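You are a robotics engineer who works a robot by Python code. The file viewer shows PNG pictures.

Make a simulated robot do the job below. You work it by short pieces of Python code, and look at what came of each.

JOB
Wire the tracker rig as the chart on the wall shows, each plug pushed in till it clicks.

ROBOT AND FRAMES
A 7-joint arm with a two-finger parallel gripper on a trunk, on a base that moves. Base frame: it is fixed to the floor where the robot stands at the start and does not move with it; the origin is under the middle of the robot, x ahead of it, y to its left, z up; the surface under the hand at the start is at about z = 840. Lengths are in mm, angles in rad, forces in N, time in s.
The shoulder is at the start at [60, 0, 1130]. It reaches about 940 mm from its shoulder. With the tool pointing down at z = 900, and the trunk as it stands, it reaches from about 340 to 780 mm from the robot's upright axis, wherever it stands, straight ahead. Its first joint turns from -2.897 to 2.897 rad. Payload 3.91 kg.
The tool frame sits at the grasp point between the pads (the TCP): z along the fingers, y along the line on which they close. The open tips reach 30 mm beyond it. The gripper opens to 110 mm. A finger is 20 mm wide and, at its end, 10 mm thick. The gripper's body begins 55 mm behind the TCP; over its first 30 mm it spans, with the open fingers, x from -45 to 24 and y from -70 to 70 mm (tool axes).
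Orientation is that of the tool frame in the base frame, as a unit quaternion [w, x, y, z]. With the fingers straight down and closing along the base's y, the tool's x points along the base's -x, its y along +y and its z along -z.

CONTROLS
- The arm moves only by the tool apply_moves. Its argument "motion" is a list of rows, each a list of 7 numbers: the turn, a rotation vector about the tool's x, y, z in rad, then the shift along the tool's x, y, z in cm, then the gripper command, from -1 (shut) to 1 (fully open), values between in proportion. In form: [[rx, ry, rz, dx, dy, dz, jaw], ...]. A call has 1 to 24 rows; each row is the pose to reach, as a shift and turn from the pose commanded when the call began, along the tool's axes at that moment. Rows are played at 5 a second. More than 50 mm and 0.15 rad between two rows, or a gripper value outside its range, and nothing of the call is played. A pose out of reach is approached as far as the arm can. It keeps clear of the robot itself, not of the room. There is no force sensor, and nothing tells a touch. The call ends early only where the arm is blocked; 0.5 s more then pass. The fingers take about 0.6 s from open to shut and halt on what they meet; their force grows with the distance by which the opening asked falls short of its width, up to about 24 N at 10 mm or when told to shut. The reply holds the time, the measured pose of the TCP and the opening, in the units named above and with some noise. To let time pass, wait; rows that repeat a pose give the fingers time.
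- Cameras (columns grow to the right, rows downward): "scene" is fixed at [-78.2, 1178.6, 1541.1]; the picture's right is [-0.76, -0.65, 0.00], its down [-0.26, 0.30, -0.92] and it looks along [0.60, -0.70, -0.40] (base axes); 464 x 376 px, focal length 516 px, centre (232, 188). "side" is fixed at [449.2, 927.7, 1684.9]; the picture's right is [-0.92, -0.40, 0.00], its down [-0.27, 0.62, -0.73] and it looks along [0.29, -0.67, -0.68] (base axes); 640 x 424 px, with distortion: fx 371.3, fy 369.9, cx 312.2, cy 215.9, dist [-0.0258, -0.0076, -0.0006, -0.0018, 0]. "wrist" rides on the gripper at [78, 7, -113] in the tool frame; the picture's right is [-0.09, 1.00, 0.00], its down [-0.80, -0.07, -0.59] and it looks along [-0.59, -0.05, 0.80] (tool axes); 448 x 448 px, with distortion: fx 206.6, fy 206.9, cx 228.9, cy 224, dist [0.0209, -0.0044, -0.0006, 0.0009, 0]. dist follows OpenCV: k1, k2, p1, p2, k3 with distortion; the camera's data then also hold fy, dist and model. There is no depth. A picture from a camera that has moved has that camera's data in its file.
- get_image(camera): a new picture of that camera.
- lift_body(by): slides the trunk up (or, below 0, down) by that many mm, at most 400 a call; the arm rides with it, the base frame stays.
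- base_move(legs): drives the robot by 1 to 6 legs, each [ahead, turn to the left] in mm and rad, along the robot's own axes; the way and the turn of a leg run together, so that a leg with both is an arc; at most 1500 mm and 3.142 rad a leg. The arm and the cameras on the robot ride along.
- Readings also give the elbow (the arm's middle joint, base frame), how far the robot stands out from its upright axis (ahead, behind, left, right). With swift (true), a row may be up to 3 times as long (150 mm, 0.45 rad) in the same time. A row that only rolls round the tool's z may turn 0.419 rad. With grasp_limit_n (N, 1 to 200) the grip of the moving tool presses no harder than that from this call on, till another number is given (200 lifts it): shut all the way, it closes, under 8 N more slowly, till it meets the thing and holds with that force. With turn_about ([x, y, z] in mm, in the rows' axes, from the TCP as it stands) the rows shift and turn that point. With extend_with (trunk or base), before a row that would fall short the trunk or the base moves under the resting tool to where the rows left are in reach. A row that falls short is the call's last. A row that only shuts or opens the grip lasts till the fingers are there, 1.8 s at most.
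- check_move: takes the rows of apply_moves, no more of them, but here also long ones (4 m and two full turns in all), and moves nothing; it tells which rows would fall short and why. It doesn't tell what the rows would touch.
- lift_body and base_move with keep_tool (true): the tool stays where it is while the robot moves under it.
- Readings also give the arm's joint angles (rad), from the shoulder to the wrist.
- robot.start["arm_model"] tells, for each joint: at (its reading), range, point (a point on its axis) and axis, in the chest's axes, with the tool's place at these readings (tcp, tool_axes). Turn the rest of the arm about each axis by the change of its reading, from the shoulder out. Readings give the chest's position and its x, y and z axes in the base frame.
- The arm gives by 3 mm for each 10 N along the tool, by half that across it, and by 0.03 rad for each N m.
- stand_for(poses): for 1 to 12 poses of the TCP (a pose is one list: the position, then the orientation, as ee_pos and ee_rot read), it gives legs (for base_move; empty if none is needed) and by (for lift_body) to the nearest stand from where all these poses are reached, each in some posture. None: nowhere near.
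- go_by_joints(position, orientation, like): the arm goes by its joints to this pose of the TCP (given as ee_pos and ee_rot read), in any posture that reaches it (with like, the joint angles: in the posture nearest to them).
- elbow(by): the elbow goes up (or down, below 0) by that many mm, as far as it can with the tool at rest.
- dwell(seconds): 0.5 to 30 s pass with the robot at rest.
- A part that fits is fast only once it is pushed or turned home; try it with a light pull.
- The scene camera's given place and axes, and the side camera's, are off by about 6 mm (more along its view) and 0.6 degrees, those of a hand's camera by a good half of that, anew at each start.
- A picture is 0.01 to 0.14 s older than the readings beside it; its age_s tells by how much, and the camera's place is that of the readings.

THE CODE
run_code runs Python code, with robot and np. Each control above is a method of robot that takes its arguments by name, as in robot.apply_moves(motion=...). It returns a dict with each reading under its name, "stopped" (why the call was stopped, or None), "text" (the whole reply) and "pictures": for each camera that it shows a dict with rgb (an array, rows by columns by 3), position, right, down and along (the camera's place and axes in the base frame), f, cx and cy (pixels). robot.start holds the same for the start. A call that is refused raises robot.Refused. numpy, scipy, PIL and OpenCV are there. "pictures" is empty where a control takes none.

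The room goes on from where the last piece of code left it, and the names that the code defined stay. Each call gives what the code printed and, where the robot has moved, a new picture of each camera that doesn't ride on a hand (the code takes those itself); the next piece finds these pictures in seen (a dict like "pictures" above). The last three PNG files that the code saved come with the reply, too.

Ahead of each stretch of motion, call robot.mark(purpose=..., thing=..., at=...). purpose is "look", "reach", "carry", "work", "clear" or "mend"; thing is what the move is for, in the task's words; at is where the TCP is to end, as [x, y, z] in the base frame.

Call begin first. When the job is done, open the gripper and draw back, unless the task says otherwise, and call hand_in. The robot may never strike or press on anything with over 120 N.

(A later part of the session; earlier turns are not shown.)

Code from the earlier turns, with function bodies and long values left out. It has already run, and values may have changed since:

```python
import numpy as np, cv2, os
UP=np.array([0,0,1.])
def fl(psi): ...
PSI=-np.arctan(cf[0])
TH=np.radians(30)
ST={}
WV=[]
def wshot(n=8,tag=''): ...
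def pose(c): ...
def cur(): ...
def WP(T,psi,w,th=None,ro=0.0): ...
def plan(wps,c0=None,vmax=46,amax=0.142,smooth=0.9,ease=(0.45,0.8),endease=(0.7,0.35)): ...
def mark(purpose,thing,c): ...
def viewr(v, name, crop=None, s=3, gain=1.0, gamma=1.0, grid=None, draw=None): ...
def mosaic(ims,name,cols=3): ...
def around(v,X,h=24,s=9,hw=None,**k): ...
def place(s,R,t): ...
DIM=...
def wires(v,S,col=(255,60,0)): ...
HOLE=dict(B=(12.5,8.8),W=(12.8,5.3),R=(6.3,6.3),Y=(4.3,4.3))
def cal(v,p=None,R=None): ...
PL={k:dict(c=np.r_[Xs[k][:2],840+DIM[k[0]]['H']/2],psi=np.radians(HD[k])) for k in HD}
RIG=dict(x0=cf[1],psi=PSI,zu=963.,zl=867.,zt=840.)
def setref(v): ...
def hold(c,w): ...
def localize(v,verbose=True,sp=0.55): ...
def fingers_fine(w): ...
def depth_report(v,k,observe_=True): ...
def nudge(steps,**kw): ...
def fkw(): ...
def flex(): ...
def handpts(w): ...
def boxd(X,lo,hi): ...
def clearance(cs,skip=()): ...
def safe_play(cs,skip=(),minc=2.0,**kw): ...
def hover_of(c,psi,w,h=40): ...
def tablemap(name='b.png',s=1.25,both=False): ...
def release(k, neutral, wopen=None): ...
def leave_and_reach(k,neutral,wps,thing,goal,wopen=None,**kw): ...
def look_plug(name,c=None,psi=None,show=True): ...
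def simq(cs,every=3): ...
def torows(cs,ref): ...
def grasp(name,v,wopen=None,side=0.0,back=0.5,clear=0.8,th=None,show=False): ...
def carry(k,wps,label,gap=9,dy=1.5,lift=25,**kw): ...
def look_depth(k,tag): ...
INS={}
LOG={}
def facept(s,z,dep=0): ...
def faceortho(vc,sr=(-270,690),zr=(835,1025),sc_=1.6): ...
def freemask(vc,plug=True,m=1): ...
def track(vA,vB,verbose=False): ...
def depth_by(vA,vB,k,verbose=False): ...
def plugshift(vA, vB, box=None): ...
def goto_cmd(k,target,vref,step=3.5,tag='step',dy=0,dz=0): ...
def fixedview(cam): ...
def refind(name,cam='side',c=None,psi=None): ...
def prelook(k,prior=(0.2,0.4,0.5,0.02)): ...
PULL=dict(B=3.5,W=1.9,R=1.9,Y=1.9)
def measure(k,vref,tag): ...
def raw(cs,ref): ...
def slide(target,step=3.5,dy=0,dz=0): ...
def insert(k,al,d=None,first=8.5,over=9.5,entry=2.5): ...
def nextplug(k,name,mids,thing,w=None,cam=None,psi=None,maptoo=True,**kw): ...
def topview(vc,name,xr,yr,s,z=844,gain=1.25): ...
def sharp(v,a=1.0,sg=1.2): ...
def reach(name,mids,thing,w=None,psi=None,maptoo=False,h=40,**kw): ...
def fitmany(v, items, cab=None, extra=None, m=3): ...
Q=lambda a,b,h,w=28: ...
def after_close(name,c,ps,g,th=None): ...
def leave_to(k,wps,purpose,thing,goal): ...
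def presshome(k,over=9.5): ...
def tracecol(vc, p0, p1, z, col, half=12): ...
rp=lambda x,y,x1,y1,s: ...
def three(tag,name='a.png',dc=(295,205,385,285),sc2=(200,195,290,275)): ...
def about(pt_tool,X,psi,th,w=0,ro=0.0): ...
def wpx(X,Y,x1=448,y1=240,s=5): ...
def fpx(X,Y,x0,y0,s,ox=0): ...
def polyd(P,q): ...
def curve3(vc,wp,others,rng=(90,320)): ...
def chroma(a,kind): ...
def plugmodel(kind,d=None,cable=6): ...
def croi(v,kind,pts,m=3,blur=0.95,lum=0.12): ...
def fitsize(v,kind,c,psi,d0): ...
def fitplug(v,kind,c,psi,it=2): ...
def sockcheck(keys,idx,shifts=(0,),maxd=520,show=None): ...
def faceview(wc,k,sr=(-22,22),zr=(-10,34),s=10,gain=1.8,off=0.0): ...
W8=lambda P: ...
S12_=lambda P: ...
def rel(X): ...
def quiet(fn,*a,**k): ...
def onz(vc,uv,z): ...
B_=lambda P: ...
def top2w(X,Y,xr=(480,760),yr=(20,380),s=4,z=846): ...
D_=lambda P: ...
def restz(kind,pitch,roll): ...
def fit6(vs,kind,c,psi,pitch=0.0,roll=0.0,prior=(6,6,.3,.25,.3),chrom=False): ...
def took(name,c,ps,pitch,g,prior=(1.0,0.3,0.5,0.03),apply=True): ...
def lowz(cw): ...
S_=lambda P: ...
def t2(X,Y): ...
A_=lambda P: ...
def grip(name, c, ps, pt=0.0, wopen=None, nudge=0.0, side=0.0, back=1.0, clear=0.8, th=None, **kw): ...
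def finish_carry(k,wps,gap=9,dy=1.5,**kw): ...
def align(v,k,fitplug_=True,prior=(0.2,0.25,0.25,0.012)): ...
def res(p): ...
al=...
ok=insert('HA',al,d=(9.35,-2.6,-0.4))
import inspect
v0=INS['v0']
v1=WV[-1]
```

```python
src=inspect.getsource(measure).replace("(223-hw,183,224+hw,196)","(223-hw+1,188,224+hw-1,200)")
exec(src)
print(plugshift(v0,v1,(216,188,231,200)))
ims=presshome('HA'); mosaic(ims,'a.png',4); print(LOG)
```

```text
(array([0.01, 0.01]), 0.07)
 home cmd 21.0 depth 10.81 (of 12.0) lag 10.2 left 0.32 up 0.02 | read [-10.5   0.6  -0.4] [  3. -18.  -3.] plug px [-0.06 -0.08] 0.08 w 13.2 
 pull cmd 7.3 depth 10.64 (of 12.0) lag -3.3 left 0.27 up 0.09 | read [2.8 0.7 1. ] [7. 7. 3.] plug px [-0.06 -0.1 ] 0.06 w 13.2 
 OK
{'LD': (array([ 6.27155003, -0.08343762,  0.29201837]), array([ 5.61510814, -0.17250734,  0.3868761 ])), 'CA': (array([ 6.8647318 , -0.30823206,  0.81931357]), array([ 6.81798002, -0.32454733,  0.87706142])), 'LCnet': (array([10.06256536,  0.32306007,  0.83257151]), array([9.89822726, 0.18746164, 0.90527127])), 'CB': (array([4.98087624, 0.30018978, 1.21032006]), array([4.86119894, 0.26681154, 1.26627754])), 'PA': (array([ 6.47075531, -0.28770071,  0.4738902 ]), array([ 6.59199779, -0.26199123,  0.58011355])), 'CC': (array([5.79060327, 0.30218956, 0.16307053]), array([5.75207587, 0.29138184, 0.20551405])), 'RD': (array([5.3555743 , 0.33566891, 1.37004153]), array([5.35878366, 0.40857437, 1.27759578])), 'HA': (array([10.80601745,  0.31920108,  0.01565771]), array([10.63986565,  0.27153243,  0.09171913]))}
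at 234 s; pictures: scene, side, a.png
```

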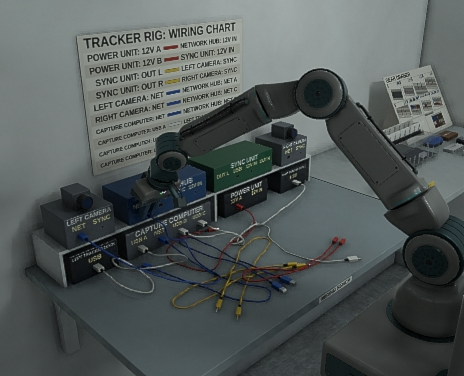

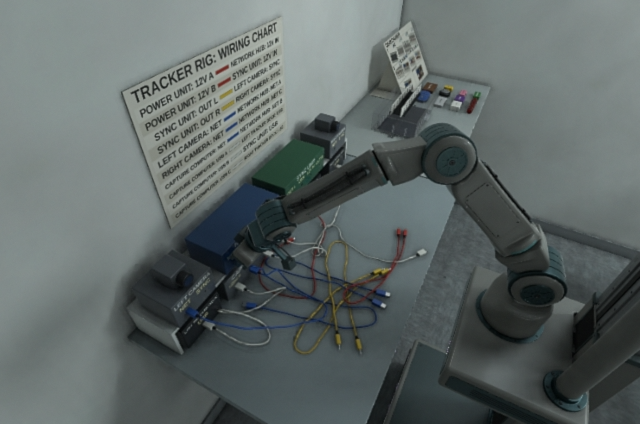

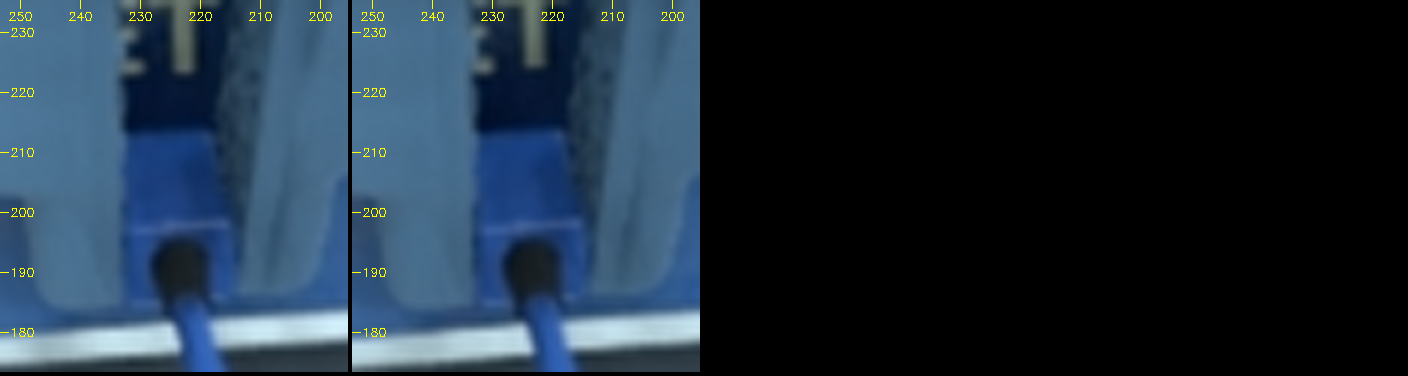

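```python
tablemap('b.png',s=1.6)
print(PL)
```

```text
{'B1b': {'c': array([809.92536705, 488.02497974, 846.0569071 ]), 'psi': np.float64(0.13962634015954636)}, 'B2a': {'c': array([513.43835401, 308.42178388, 846.0569071 ]), 'psi': 3.2061522749921423}, 'B2b': {'c': array([513.74121705, 344.89221389, 846.0569071 ]), 'psi': 2.908384246225683}, 'R1a': {'c': array([818.59136995, 232.17023197, 846.05505958]), 'psi': np.float64(-2.07131540570416)}, 'Y1a': {'c': array([571.27423993, 478.69069833, 845.5569071 ]), 'psi': 2.092849029010985}, 'Y1b': {'c': array([518.36001614, 476.72216981, 845.5569071 ]), 'psi': 2.1250207203470155}, 'Y2a': {'c': array([585.94339558, 214.54950208, 845.5569071 ]), 'psi': -1.9565550044213766}, 'Y2b': {'c': array([561.74349033, 214.26424442, 845.5569071 ]), 'psi': -1.7788205482595585}, 'W3b': {'c': array([519.71565412,  65.85156962, 845.45505958]), 'psi': np.float64(-2.025434421322811)}, 'R2a': {'c': array([527,  52, 846]), 'psi': np.float64(-1.361356816555577)}, 'R2b': {'c': array([507,  52, 846]), 'psi': np.float64(-1.53588974175501)}}
at 234 s; pictures: b.png
```

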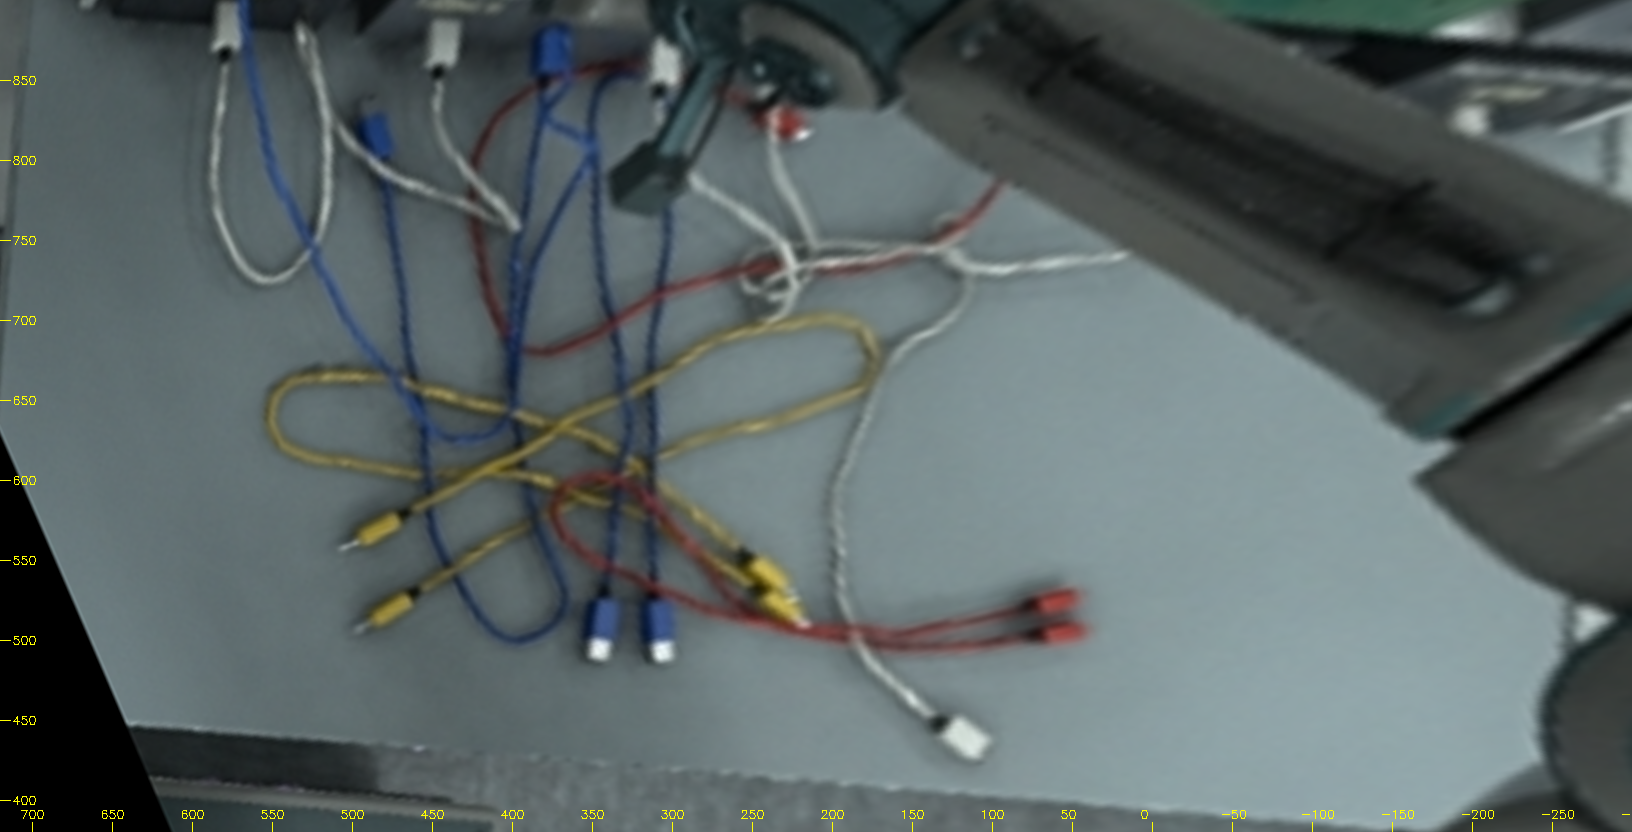

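```python
PL['R2a']=dict(c=np.array([525.,56,846]),psi=np.radians(-80))
v=nextplug('HA','R2a',[(790,410,1010,-12,27),(690,250,985,-45,24),(570,110,925,-74,28)],'red cable plug for POWER UNIT 12V B',w=19,maptoo=False)
vc=cal(v); topview(cal(sharp(v,.7)),'b.png',(440,620),(-20,260),5,z=848)
```

```text
clearance {'rig': (13.1, 0)} then {}
t 234.5 tip [858.6 443.2 961.6] psi -4.8 th 31.6 roll -0.2 w 28.1 q [-0.15  0.69  0.42  1.45 -0.83  0.68  0.99] stop: None
  rows 2 err [-0.6  0.8  0.8] [-0.0011  0.0029 -0.0032]
t 237.7 tip [524.6  64.6 887.1] psi -79.8 th 29.9 roll -0.0 w 19.4 q [ 0.11  0.26 -0.05  2.42 -1.14  0.51  2.18] stop: None
  rows 14 err [ 1.4 -1.3  0.3] [ 0.0027 -0.001  -0.0005]
R2a [523.5  61.5 846.1] psi -75.5 e 4.3 moved [-1.5  5.5  0. ] socket obs 0
at 238 s; pictures: scene, side, a.png, b.png
```

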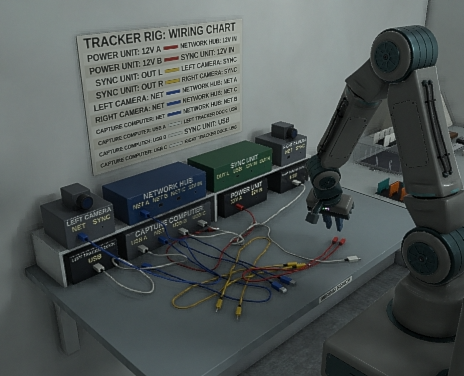

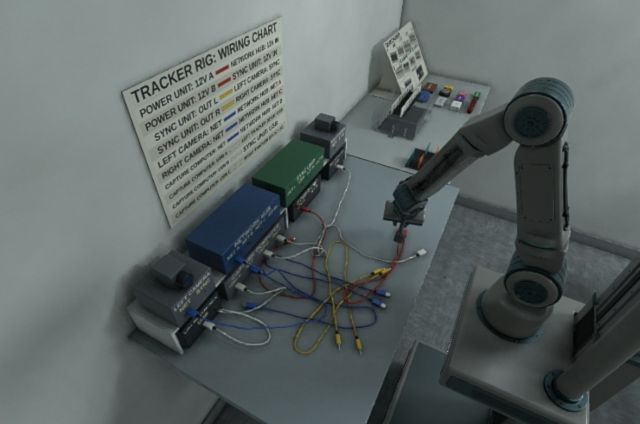

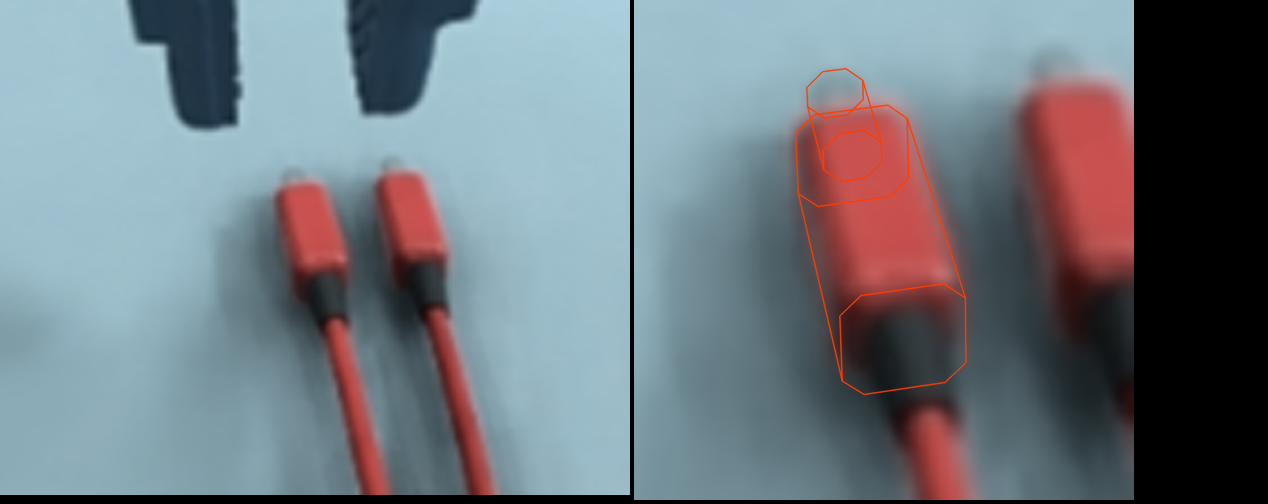

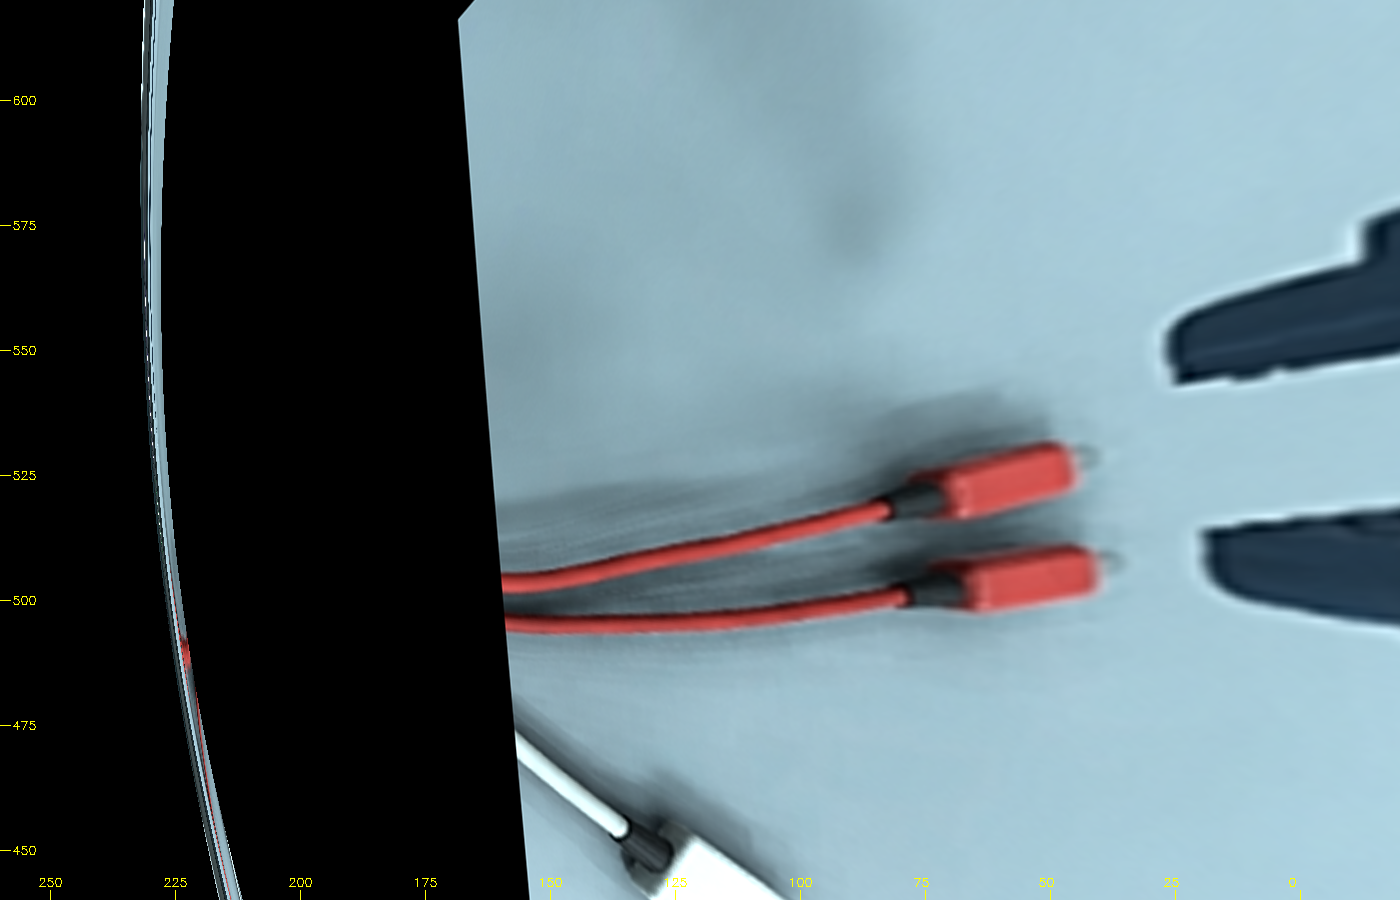

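```python
c,ps,pt,ro,M=fit6([vc],'R',PL['R2a']['c'],PL['R2a']['psi'],chrom=True)
cb,psb,ptb,rob,Mb=fit6([vc],'R',np.array([504,57,846.]),np.radians(-82),chrom=True)
fp,lp=fl(ps); print('gap at centre',(c-cb)@lp-10.5, 'along',(c-cb)@fp)
mosaic([around(vc,(c+cb)/2,30,12,gain=1.2,draw=wires(vc,M)+wires(vc,Mb))],'a.png',1)
```

```text
[523.5  62.1 846.6] psi/pitch/roll [-75.2   1.1   5.7] e 3.9 [0.12 0.2  0.01 0.01 0.05]
[504.1  57.7 846.6] psi/pitch/roll [-80.5   1.1   5.3] e 4.0 [0.13 0.22 0.01 0.01 0.05]
gap at centre 9.327441048367756 along 0.7428068464546005
at 238 s; pictures: a.png
```

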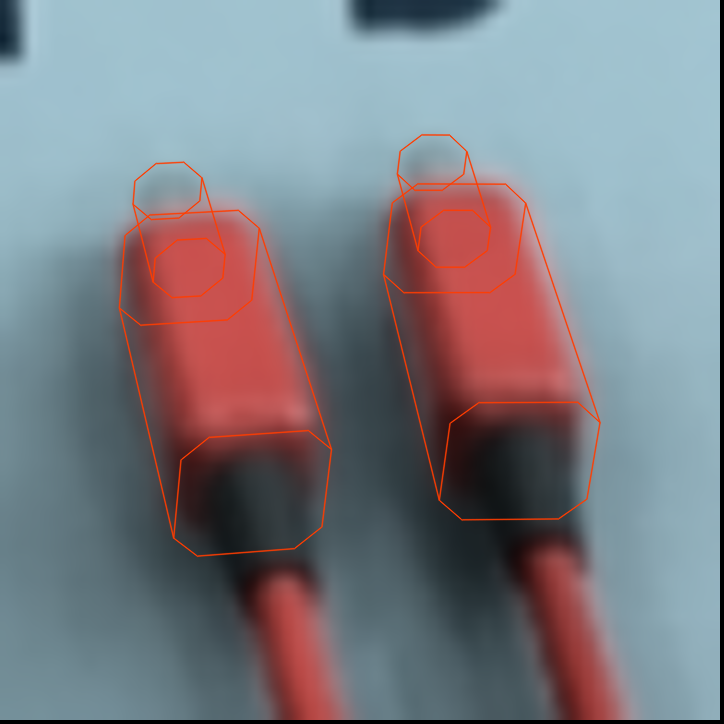

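```python
c=np.array([523.5,61.8,846.05]); ps=np.radians(-76.5); fp,lp=fl(ps); setref(WV[-1])
b=np.r_[c[:2],RIG['zt']+10*np.sin(TH)+0.8]-1.0*fp; g=WP(b+3.6*lp,ps,19)
cs=plan([WP(g[:3]+6*fp+14*UP,ps,19),WP(g[:3]+3*fp+4*UP,ps,19),g],vmax=28,smooth=0.3,endease=(0.4,0.2))
mark('reach',ST['thing'],g); safe_play(cs+[g,hold(g,0)])
v=took('R2a',c+3.6*lp,ps,0.0,g)
```

```text
clearance {'table_f': (0.8, 5)}
t 239.2 tip [526.5  63.7 855.8] psi -76.4 th 31.1 roll 0.0 w 0.3 q [ 0.06  0.36 -0.11  2.45 -1.41  0.44  2.43] stop: None
  rows 6 err [-0.2  0.1  9.2] [0.0013 0.0199 0.0002]
 tp [ 2.49  0.   35.76] tilt to plug 31.1
 in hand d(along,across,up,pitch) [-0.615  0.294 -0.269  0.015] sd [0.687 0.158 0.398 0.026] e 6.2
Traceback (most recent call last):
  File "code156", line 5, in <module>
    v=took('R2a',c+3.6*lp,ps,0.0,g)
  File "code123", line 11, in took
    if not (d['W']-3.5<ST['w']<d['W']+1.5): raise RuntimeError('odd width')
                                            ^^^^^^^^^^^^^^^^^^^^^^^^^^^^^^^
RuntimeError: odd width
at 239 s; pictures: scene, side, a.png
```

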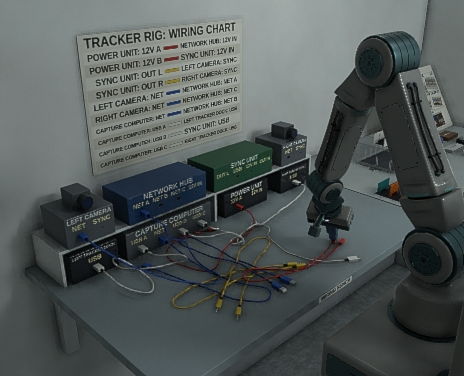

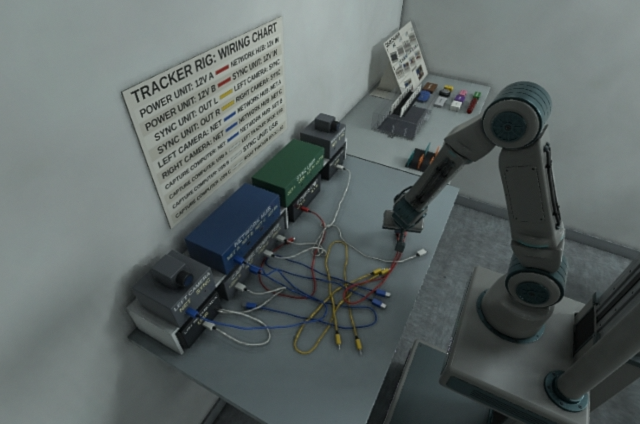

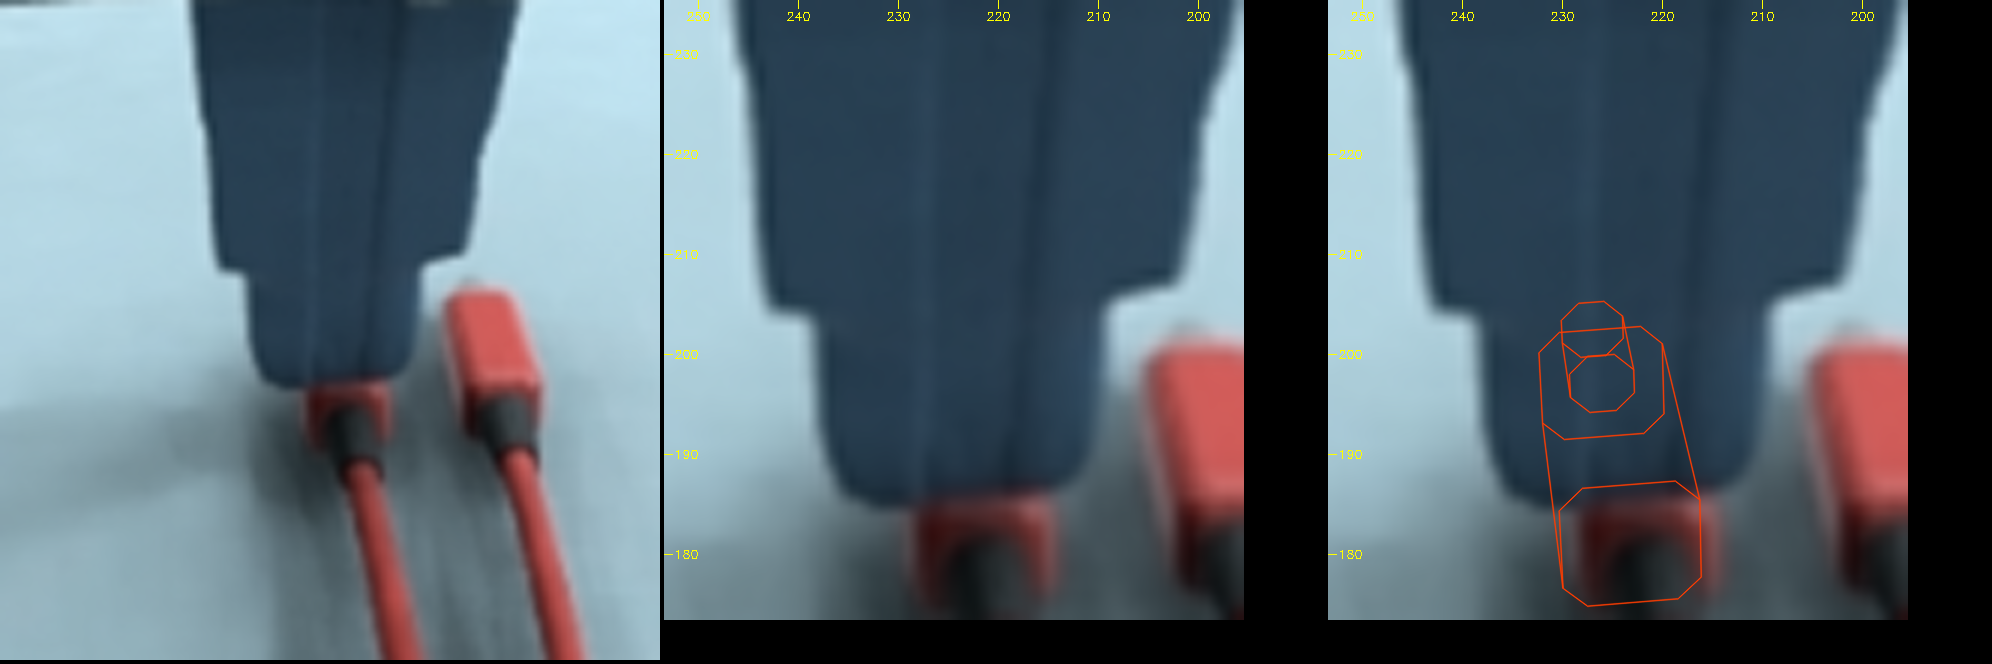

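```python
c0=ST['cmd'].copy(); up=WP(g[:3]+UP*14+0*lp,ps,0); up2=hold(up,19)
mark('mend',ST['thing'],up2); r=raw([WP(g[:3]+UP*10,ps,0),WP(g[:3]+UP*14,ps,12),up2],pose(c0)); print(cur())
v=wshot(12,'near R2a'); v['obs']={}; localize(v,False); vc=cal(v)
c,ps1,pt,ro,M=fit6([vc],'R',np.array([525,62,846.]),ps,chrom=True)
cb,psb,ptb,rob,Mb=fit6([vc],'R',np.array([504,57,846.]),np.radians(-82),chrom=True)
print('gap at centre',(c-cb)@lp-10.5, 'along',(c-cb)@fp, 'w',ST['w'])
fg=[place(s,vc['Rt'],vc['P']) for s in fingers_fine(v['w'])]
mosaic([around(vc,(c+cb)/2+UP*5,40,10,gain=1.3),around(vc,(c+cb)/2+UP*5,40,10,gain=1.3,draw=wires(vc,M)+wires(vc,Mb)+wires(vc,fg))],'a.png',2)
```

```text
[ 5.26706909e+02  6.36276785e+01  8.59368849e+02 -1.33090558e+00
  5.26888700e-01 -3.06992955e-03  1.90000000e+01]
[526.7  63.5 846.7] psi/pitch/roll [-74.9   1.4   7.4] e 5.2 [0.15 0.26 0.01 0.01 0.05]
[504.1  67.1 848.1] psi/pitch/roll [-86.  -10.3  -1. ] e 9.4 [0.1  0.31 0.01 0.01 0.02]
gap at centre 10.619732512133588 along 8.773935285073962 w 19.0
at 240 s; pictures: scene, side, a.png
```

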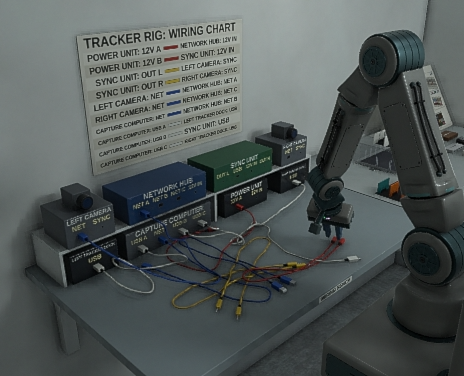

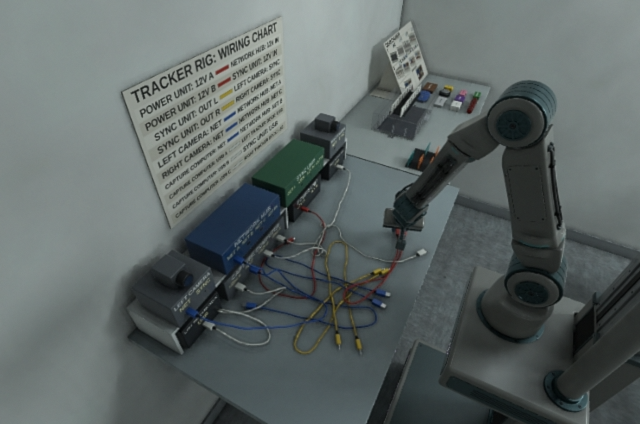

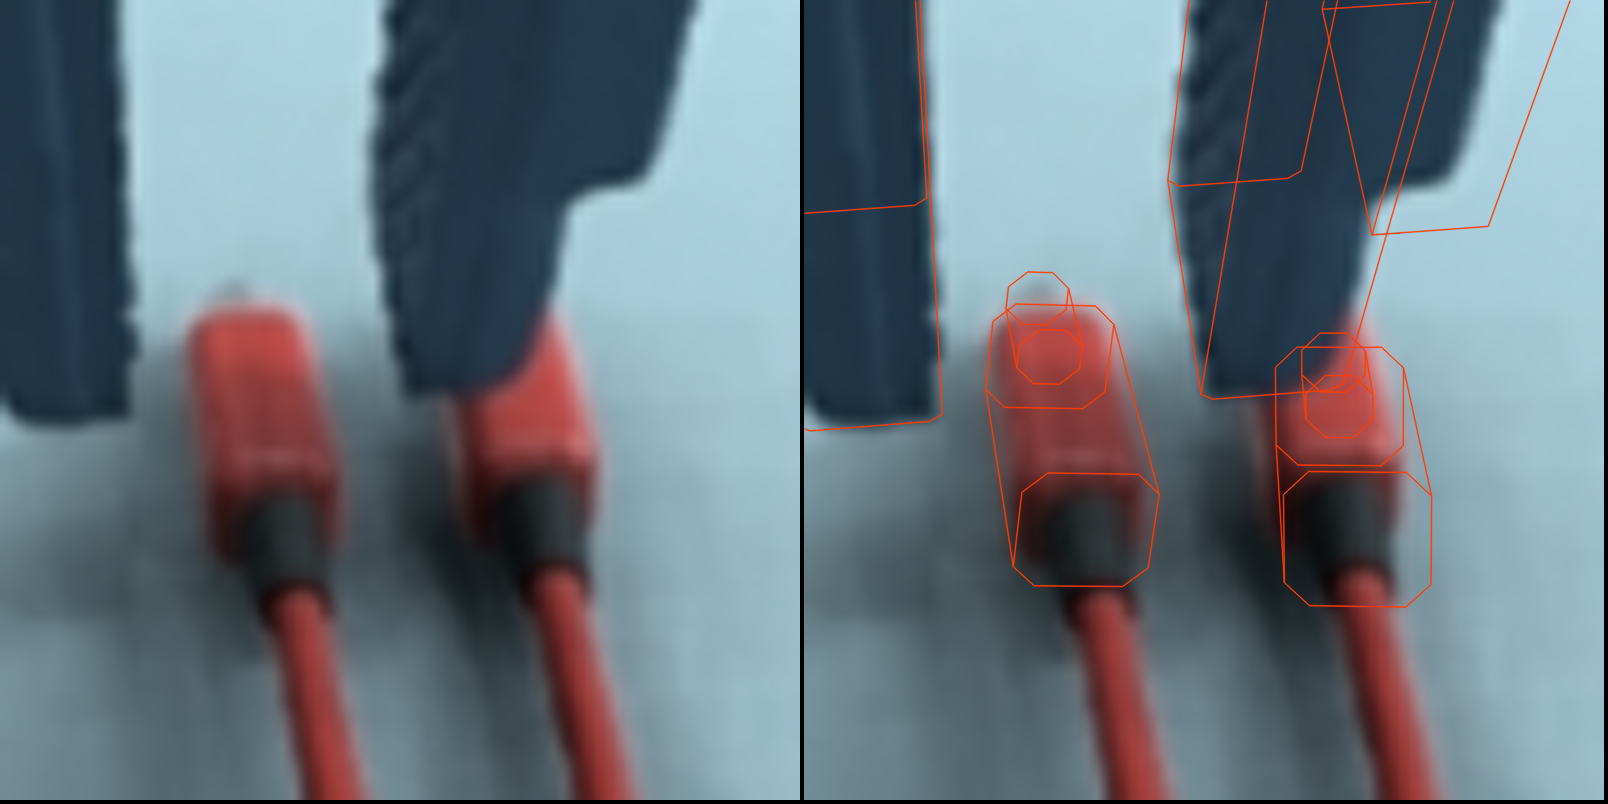

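```python
c=np.array([526.7,63.5,846.05]); ps=np.radians(-76); fp,lp=fl(ps); setref(WV[-1])
z0=RIG['zt']+5.0
T=lambda a,l_,h:WP(np.r_[c[:2],z0+h]+a*fp+l_*lp,ps,19)
cs=[T(-12,4,13),T(-19,5.2,9),T(-19.5,5.2,3.5),T(-19.5,5.4,1.5),T(-19.5,10.5,1.5),T(-19,16,1.5),T(-17,11,1.5)]
mark('mend',ST['thing'],cs[-1]); safe_play(cs)
v=wshot(12,'near R2a'); v['obs']={}; localize(v,False); vc=cal(v)
c2,ps1,pt,ro,M=fit6([vc],'R',c+6*lp,ps,chrom=True)
print('moved',(c2-c)@lp,(c2-c)@fp)
mosaic([around(vc,c+UP*5,40,10,gain=1.3),around(vc,c+UP*5,40,10,gain=1.3,draw=wires(vc,M))],'a.png',2)
```

```text
clearance {'table_f': (1.5, 3)}
t 241.9 tip [531.7  81.8 847.6] psi -76.2 th 29.9 roll 0.2 w 19.0 q [ 0.03  0.37 -0.09  2.44 -1.37  0.45  2.44] stop: None
  rows 7 err [-1.6 -0.9  0.3] [-0.0028 -0.0015  0.003 ]
[530.9  64.  846.2] psi/pitch/roll [-79.   -0.2   2.2] e 3.9 [0.16 0.42 0.01 0.01 0.06]
moved 4.2182226197212795 0.5427718968082602
at 242 s; pictures: scene, side, a.png
```

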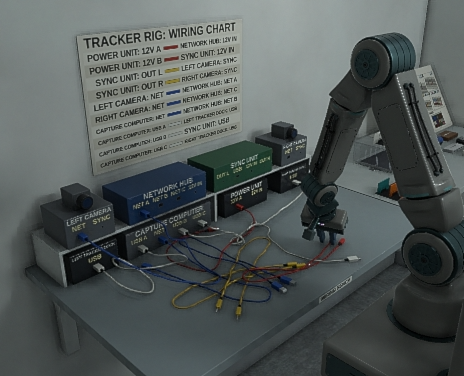

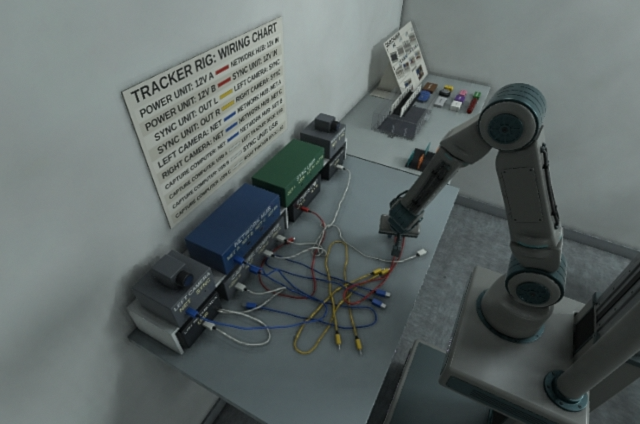

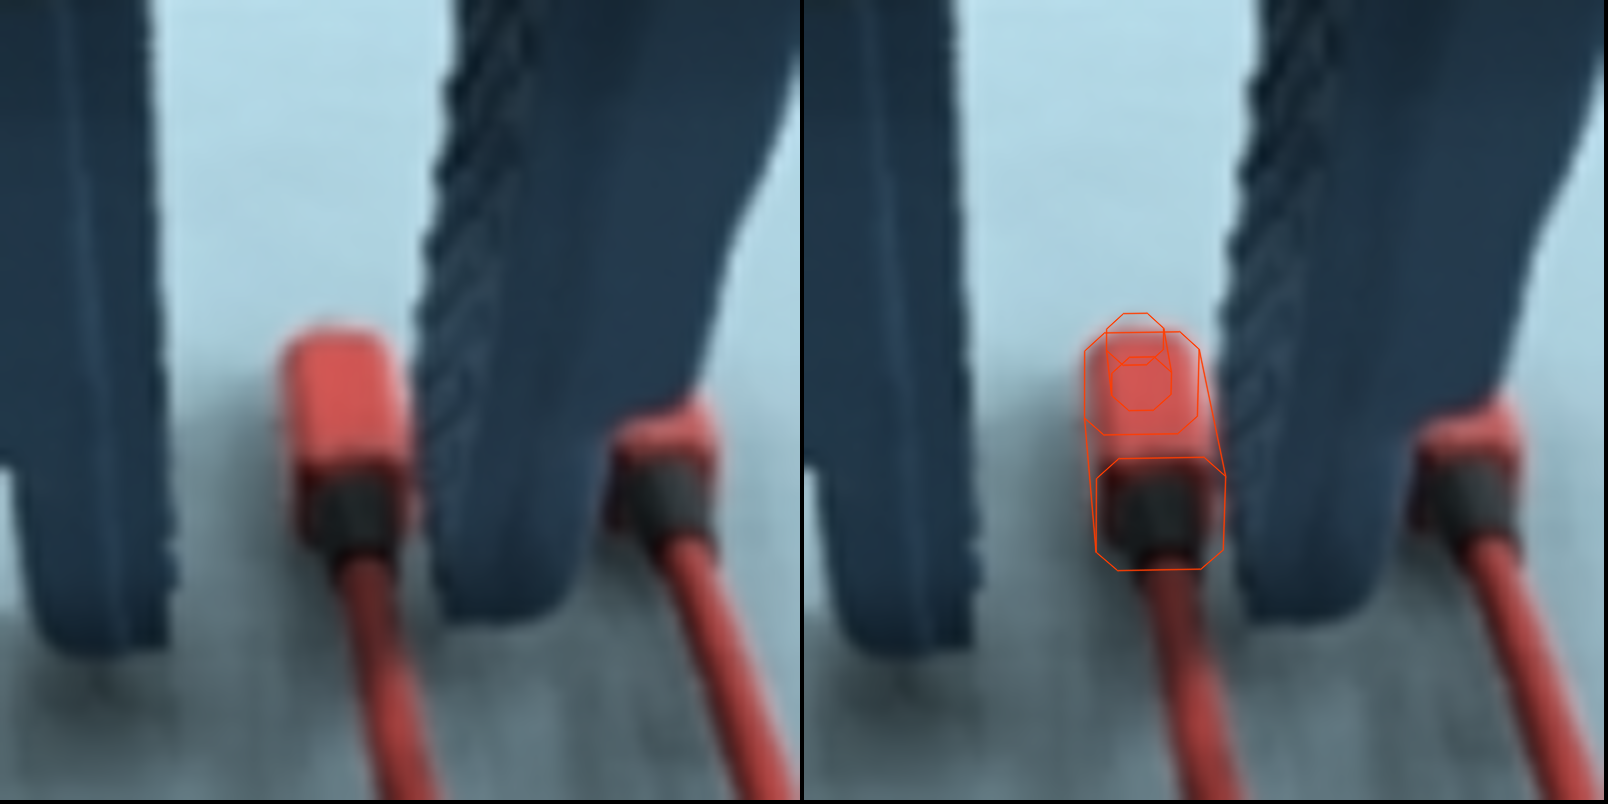

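```python
c=np.r_[c2[:2],846.05]; ps=np.radians(-79); fp,lp=fl(ps); setref(WV[-1])
T=lambda a,l_,h:WP(np.r_[c[:2],z0+h]+a*fp+l_*lp,ps,19)
g=T(-1,2.0,0.8); mark('reach',ST['thing'],g)
safe_play([T(-15,2.0,1.5),T(-8,2.0,1.2),T(-2.5,2.0,0.9),g,hold(g,0)])
v=took('R2a',c+2.0*lp,ps,0.0,g)
```

```text
clearance {'table_f': (0.8, 4)}
t 243.4 tip [532.6  66.7 846.7] psi -79.0 th 29.9 roll 0.2 w 10.1 q [ 0.06  0.39 -0.1   2.42 -1.34  0.45  2.42] stop: None
  rows 5 err [-0.1  1.4  0.1] [-0.0006 -0.0016  0.0031]
 tp [-1.1   0.   31.78] tilt to plug 29.9
 in hand d(along,across,up,pitch) [-0.369  0.091 -0.167 -0.027] sd [0.597 0.124 0.343 0.011] e 10.2
at 243 s; pictures: scene, side, a.png
```

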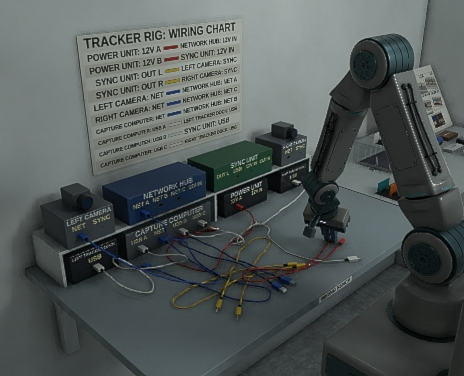

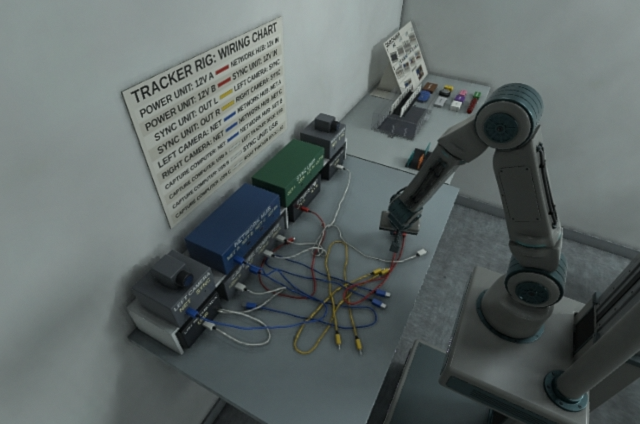

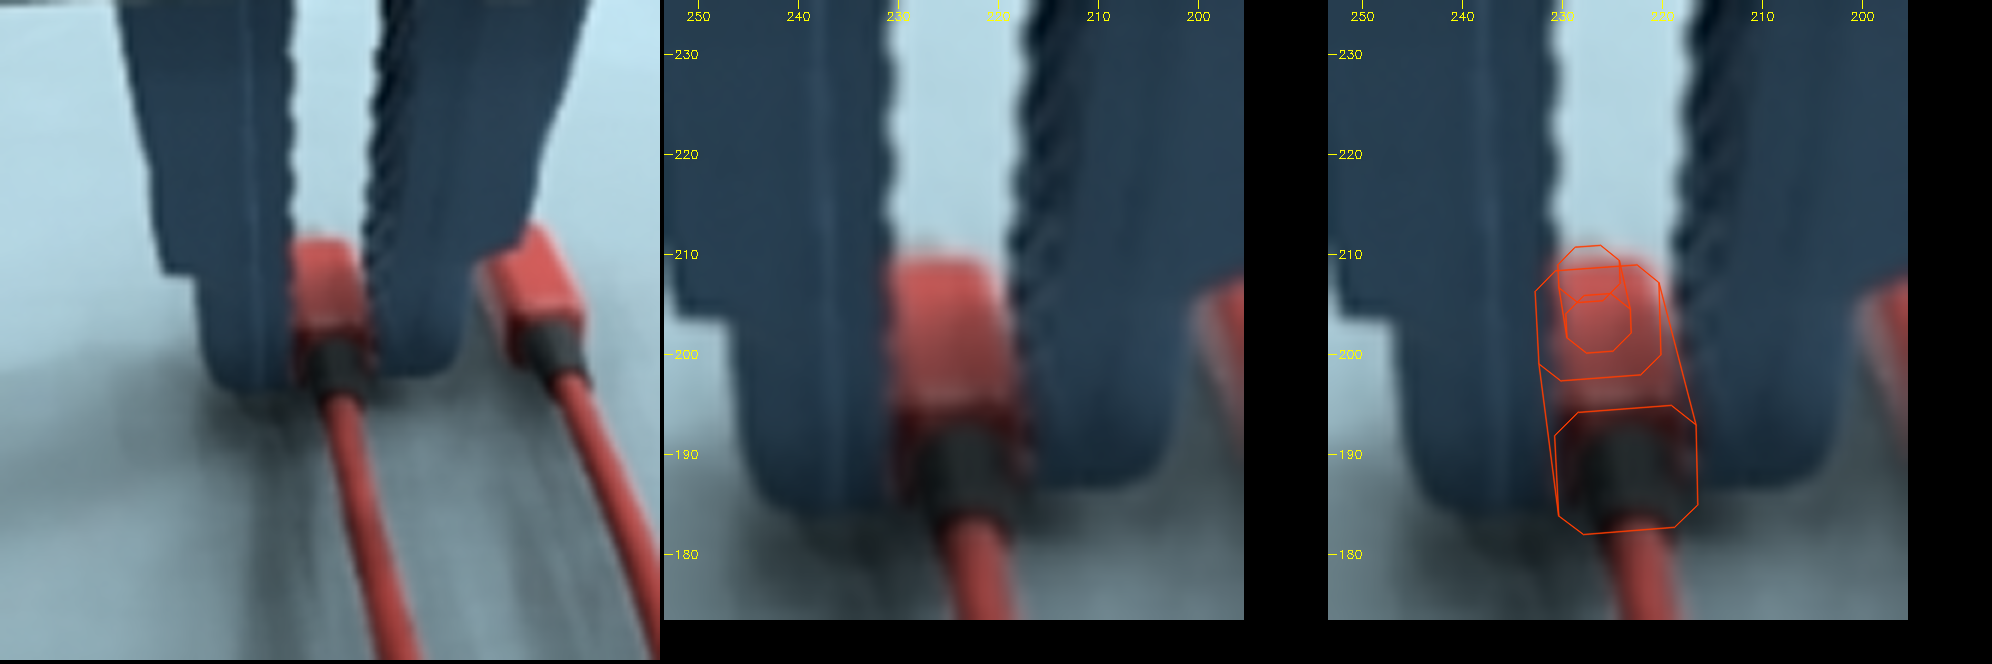

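```python
al=carry('PB',[WP([590,35,900],np.radians(-50),0),WP([700,22,905],np.radians(-15),0),WP([770,20,882],PSI,0)],'red cable plug to POWER UNIT 12V B',lift=25)
tablemap('b.png',s=1.3)
```

```text
clearance {'table_f': (15.0, 0)}
t 246.4 tip [805.6  16.8 868.1] psi -4.9 th 31.2 roll 0.1 w 10.1 q [ 0.86  0.85  0.75  1.67 -0.95  0.38  0.37] stop: None
  rows 13 err [-0.6  0.1 -0.5] [-0.002  -0.0039  0.0009]
pre PB | 
 plug px since grip (array([ 0.1 , -1.66]), 1.11) | socket d(y,z) [-0.02 -0.42] e 5.3 px 82
 socket-tip (ahead,left,up): map [ 9.37 -1.14  0.36] picture [ 9.37 -1.16 -0.06]
 elbow [389.0, 26.7, 1260.9]
at 247 s; pictures: scene, side, a.png, b.png
```

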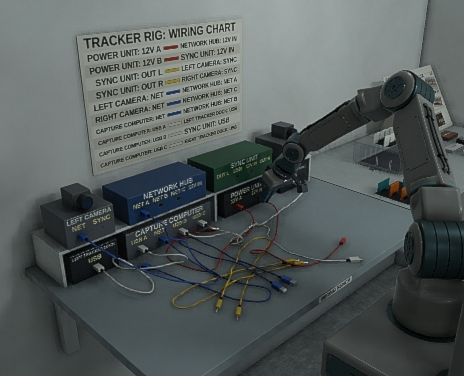

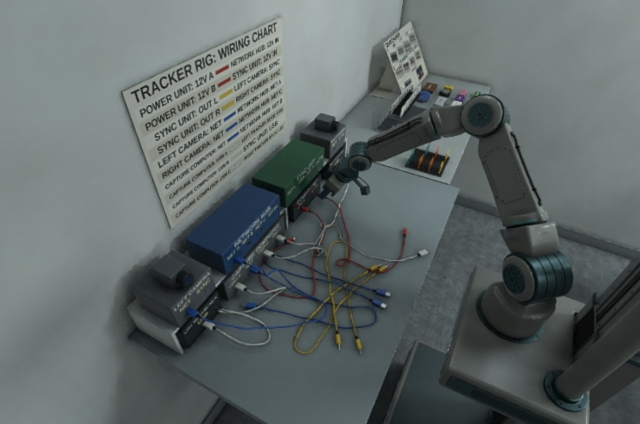

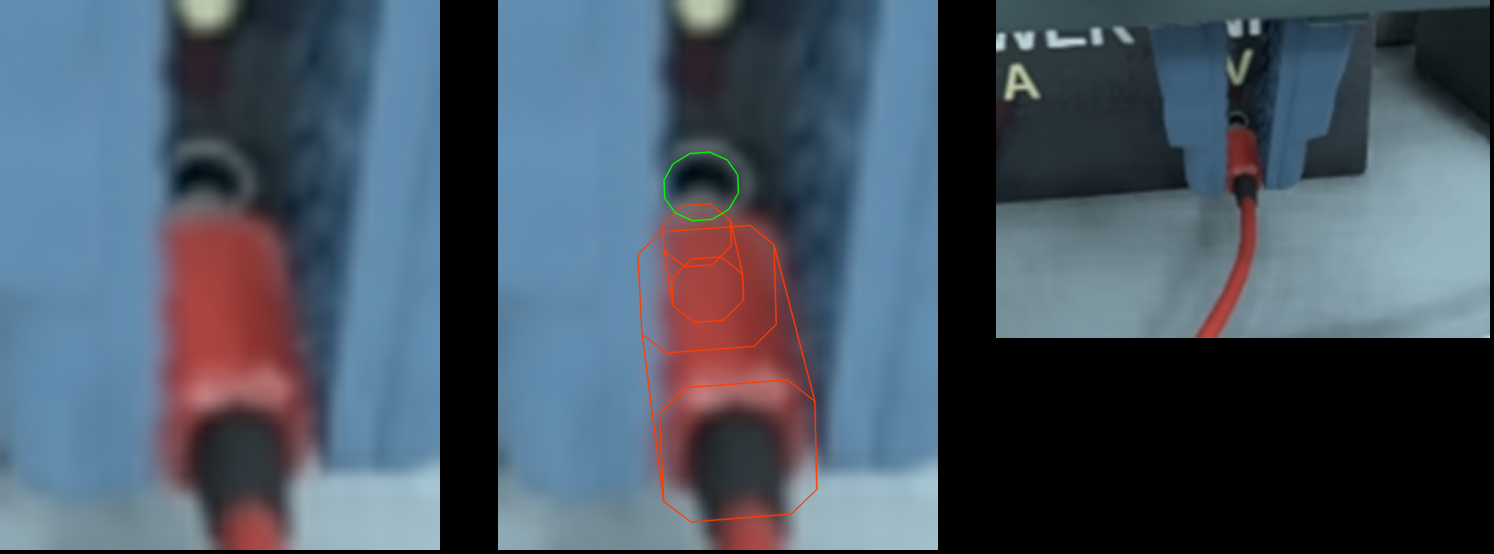

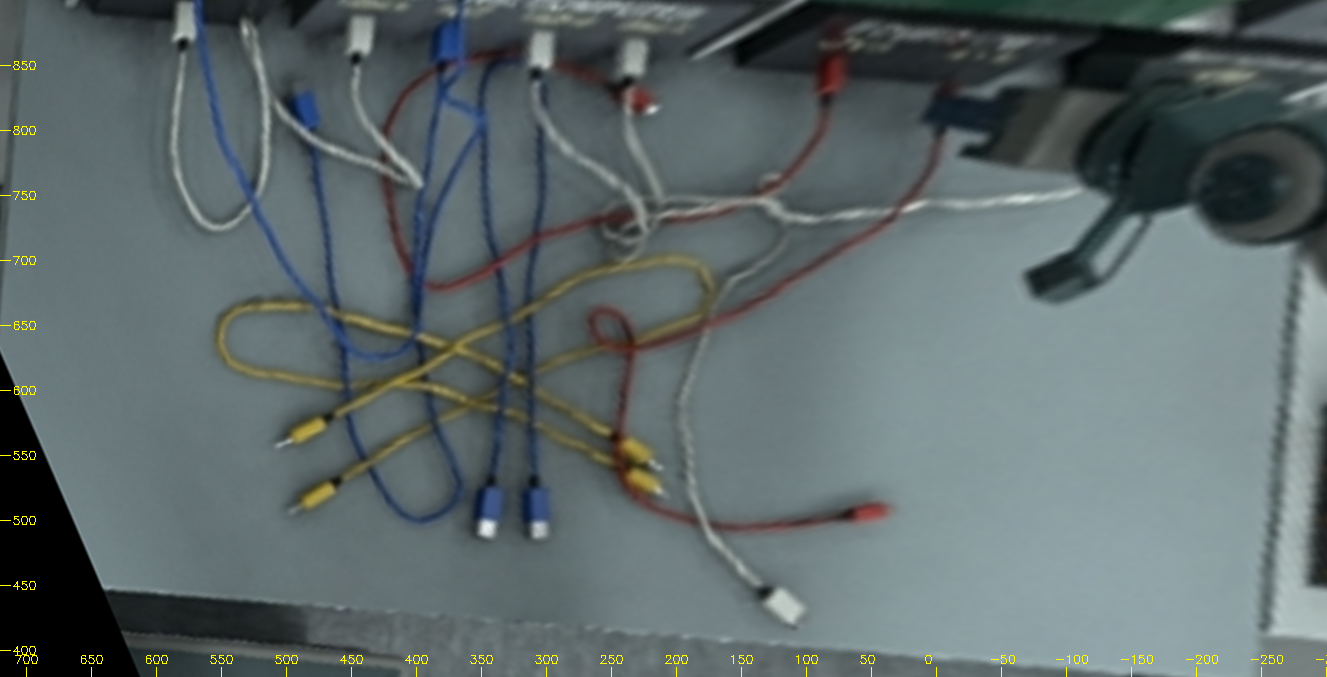

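```python
ok=insert('PB',al,d=(9.37,-1.15,0.05))
wc=cal(WV[-1]); mosaic([faceview(wc,'PB')],'b.png',1)
```

```text
correction [ 9.37 -1.15  0.05]
 in cmd 8.5 depth 3.88 (of 9.5) lag 4.6 left 0.01 up -0.09 | read [-4.7 -0.3  1. ] [ -2. -10.  -1.] plug px [ 0.01 -0.17] 0.14 w 10.0 
 home cmd 18.5 depth 8.40 (of 9.5) lag 10.1 left 0.02 up -0.23 | read [-10.6   0.8   1.2] [ -4. -27.  -1.] plug px [-0.41 -2.41] 0.29 w 10.2 
 pull cmd 6.5 depth 8.25 (of 9.5) lag -1.7 left 0.03 up -0.06 | read [1.4 0.2 0.4] [ 1.  3. -2.] plug px [-0.44 -2.34] 0.29 w 10.2 
 CHECK IT
at 250 s; pictures: scene, side, a.png, b.png
```

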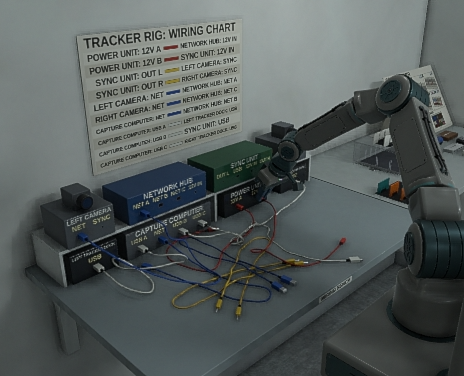

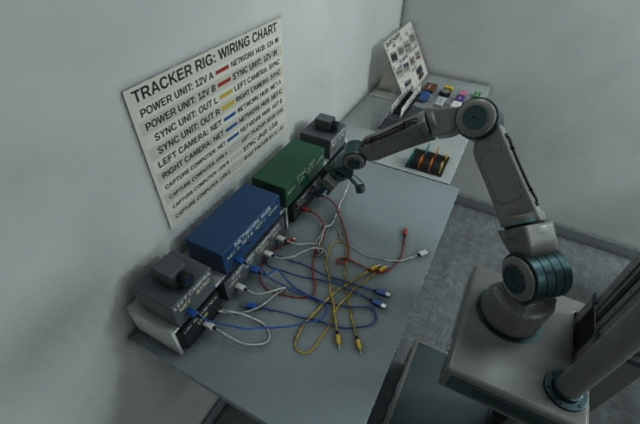

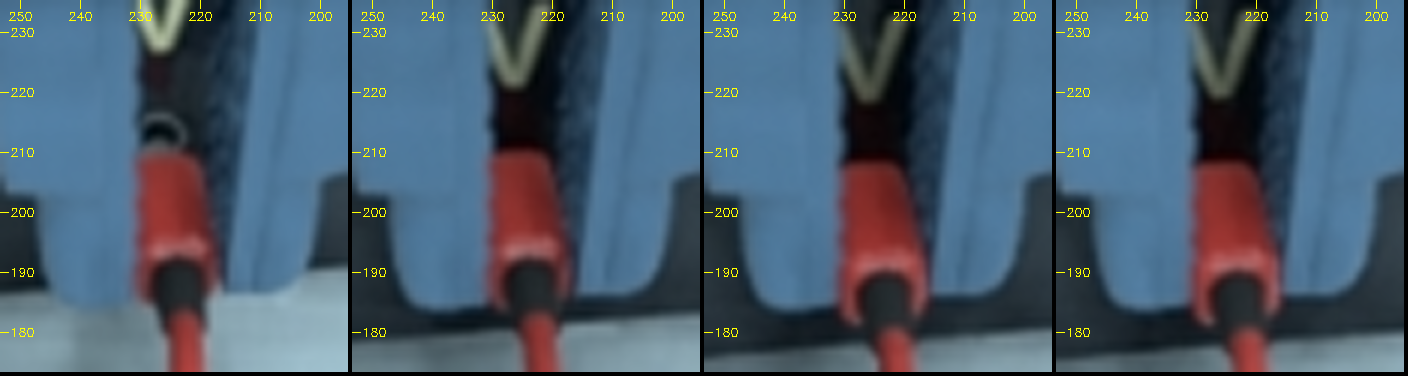

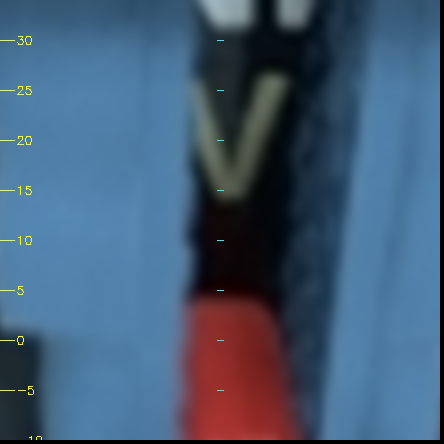

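```python
idx=[(i,w['tag']) for i,w in enumerate(WV) if 'PA' in w['tag'] or 'PB' in w['tag']]; print(idx)
ims=[]
for i,t in idx:
    k='PA' if 'PA' in t else 'PB'
    if t.split()[0] in('pre','in','home','pull'):
        w=WV[i]; wc=cal(w); a=faceview(wc,k,sr=(-9,9),zr=(-8,30),s=13,gain=2.2); cv2.putText(a,t,(60,15),0,0.5,(255,255,255),1); ims.append(a)
mosaic(ims,'a.png',8)
```

```text
[(78, 'pre PA'), (79, 'pre PA'), (80, 'in PA'), (81, 'home PA'), (82, 'pull PA'), (83, 'held PA'), (122, 'pre PB'), (123, 'in PB'), (124, 'home PB'), (125, 'pull PB')]
at 250 s; pictures: a.png
```

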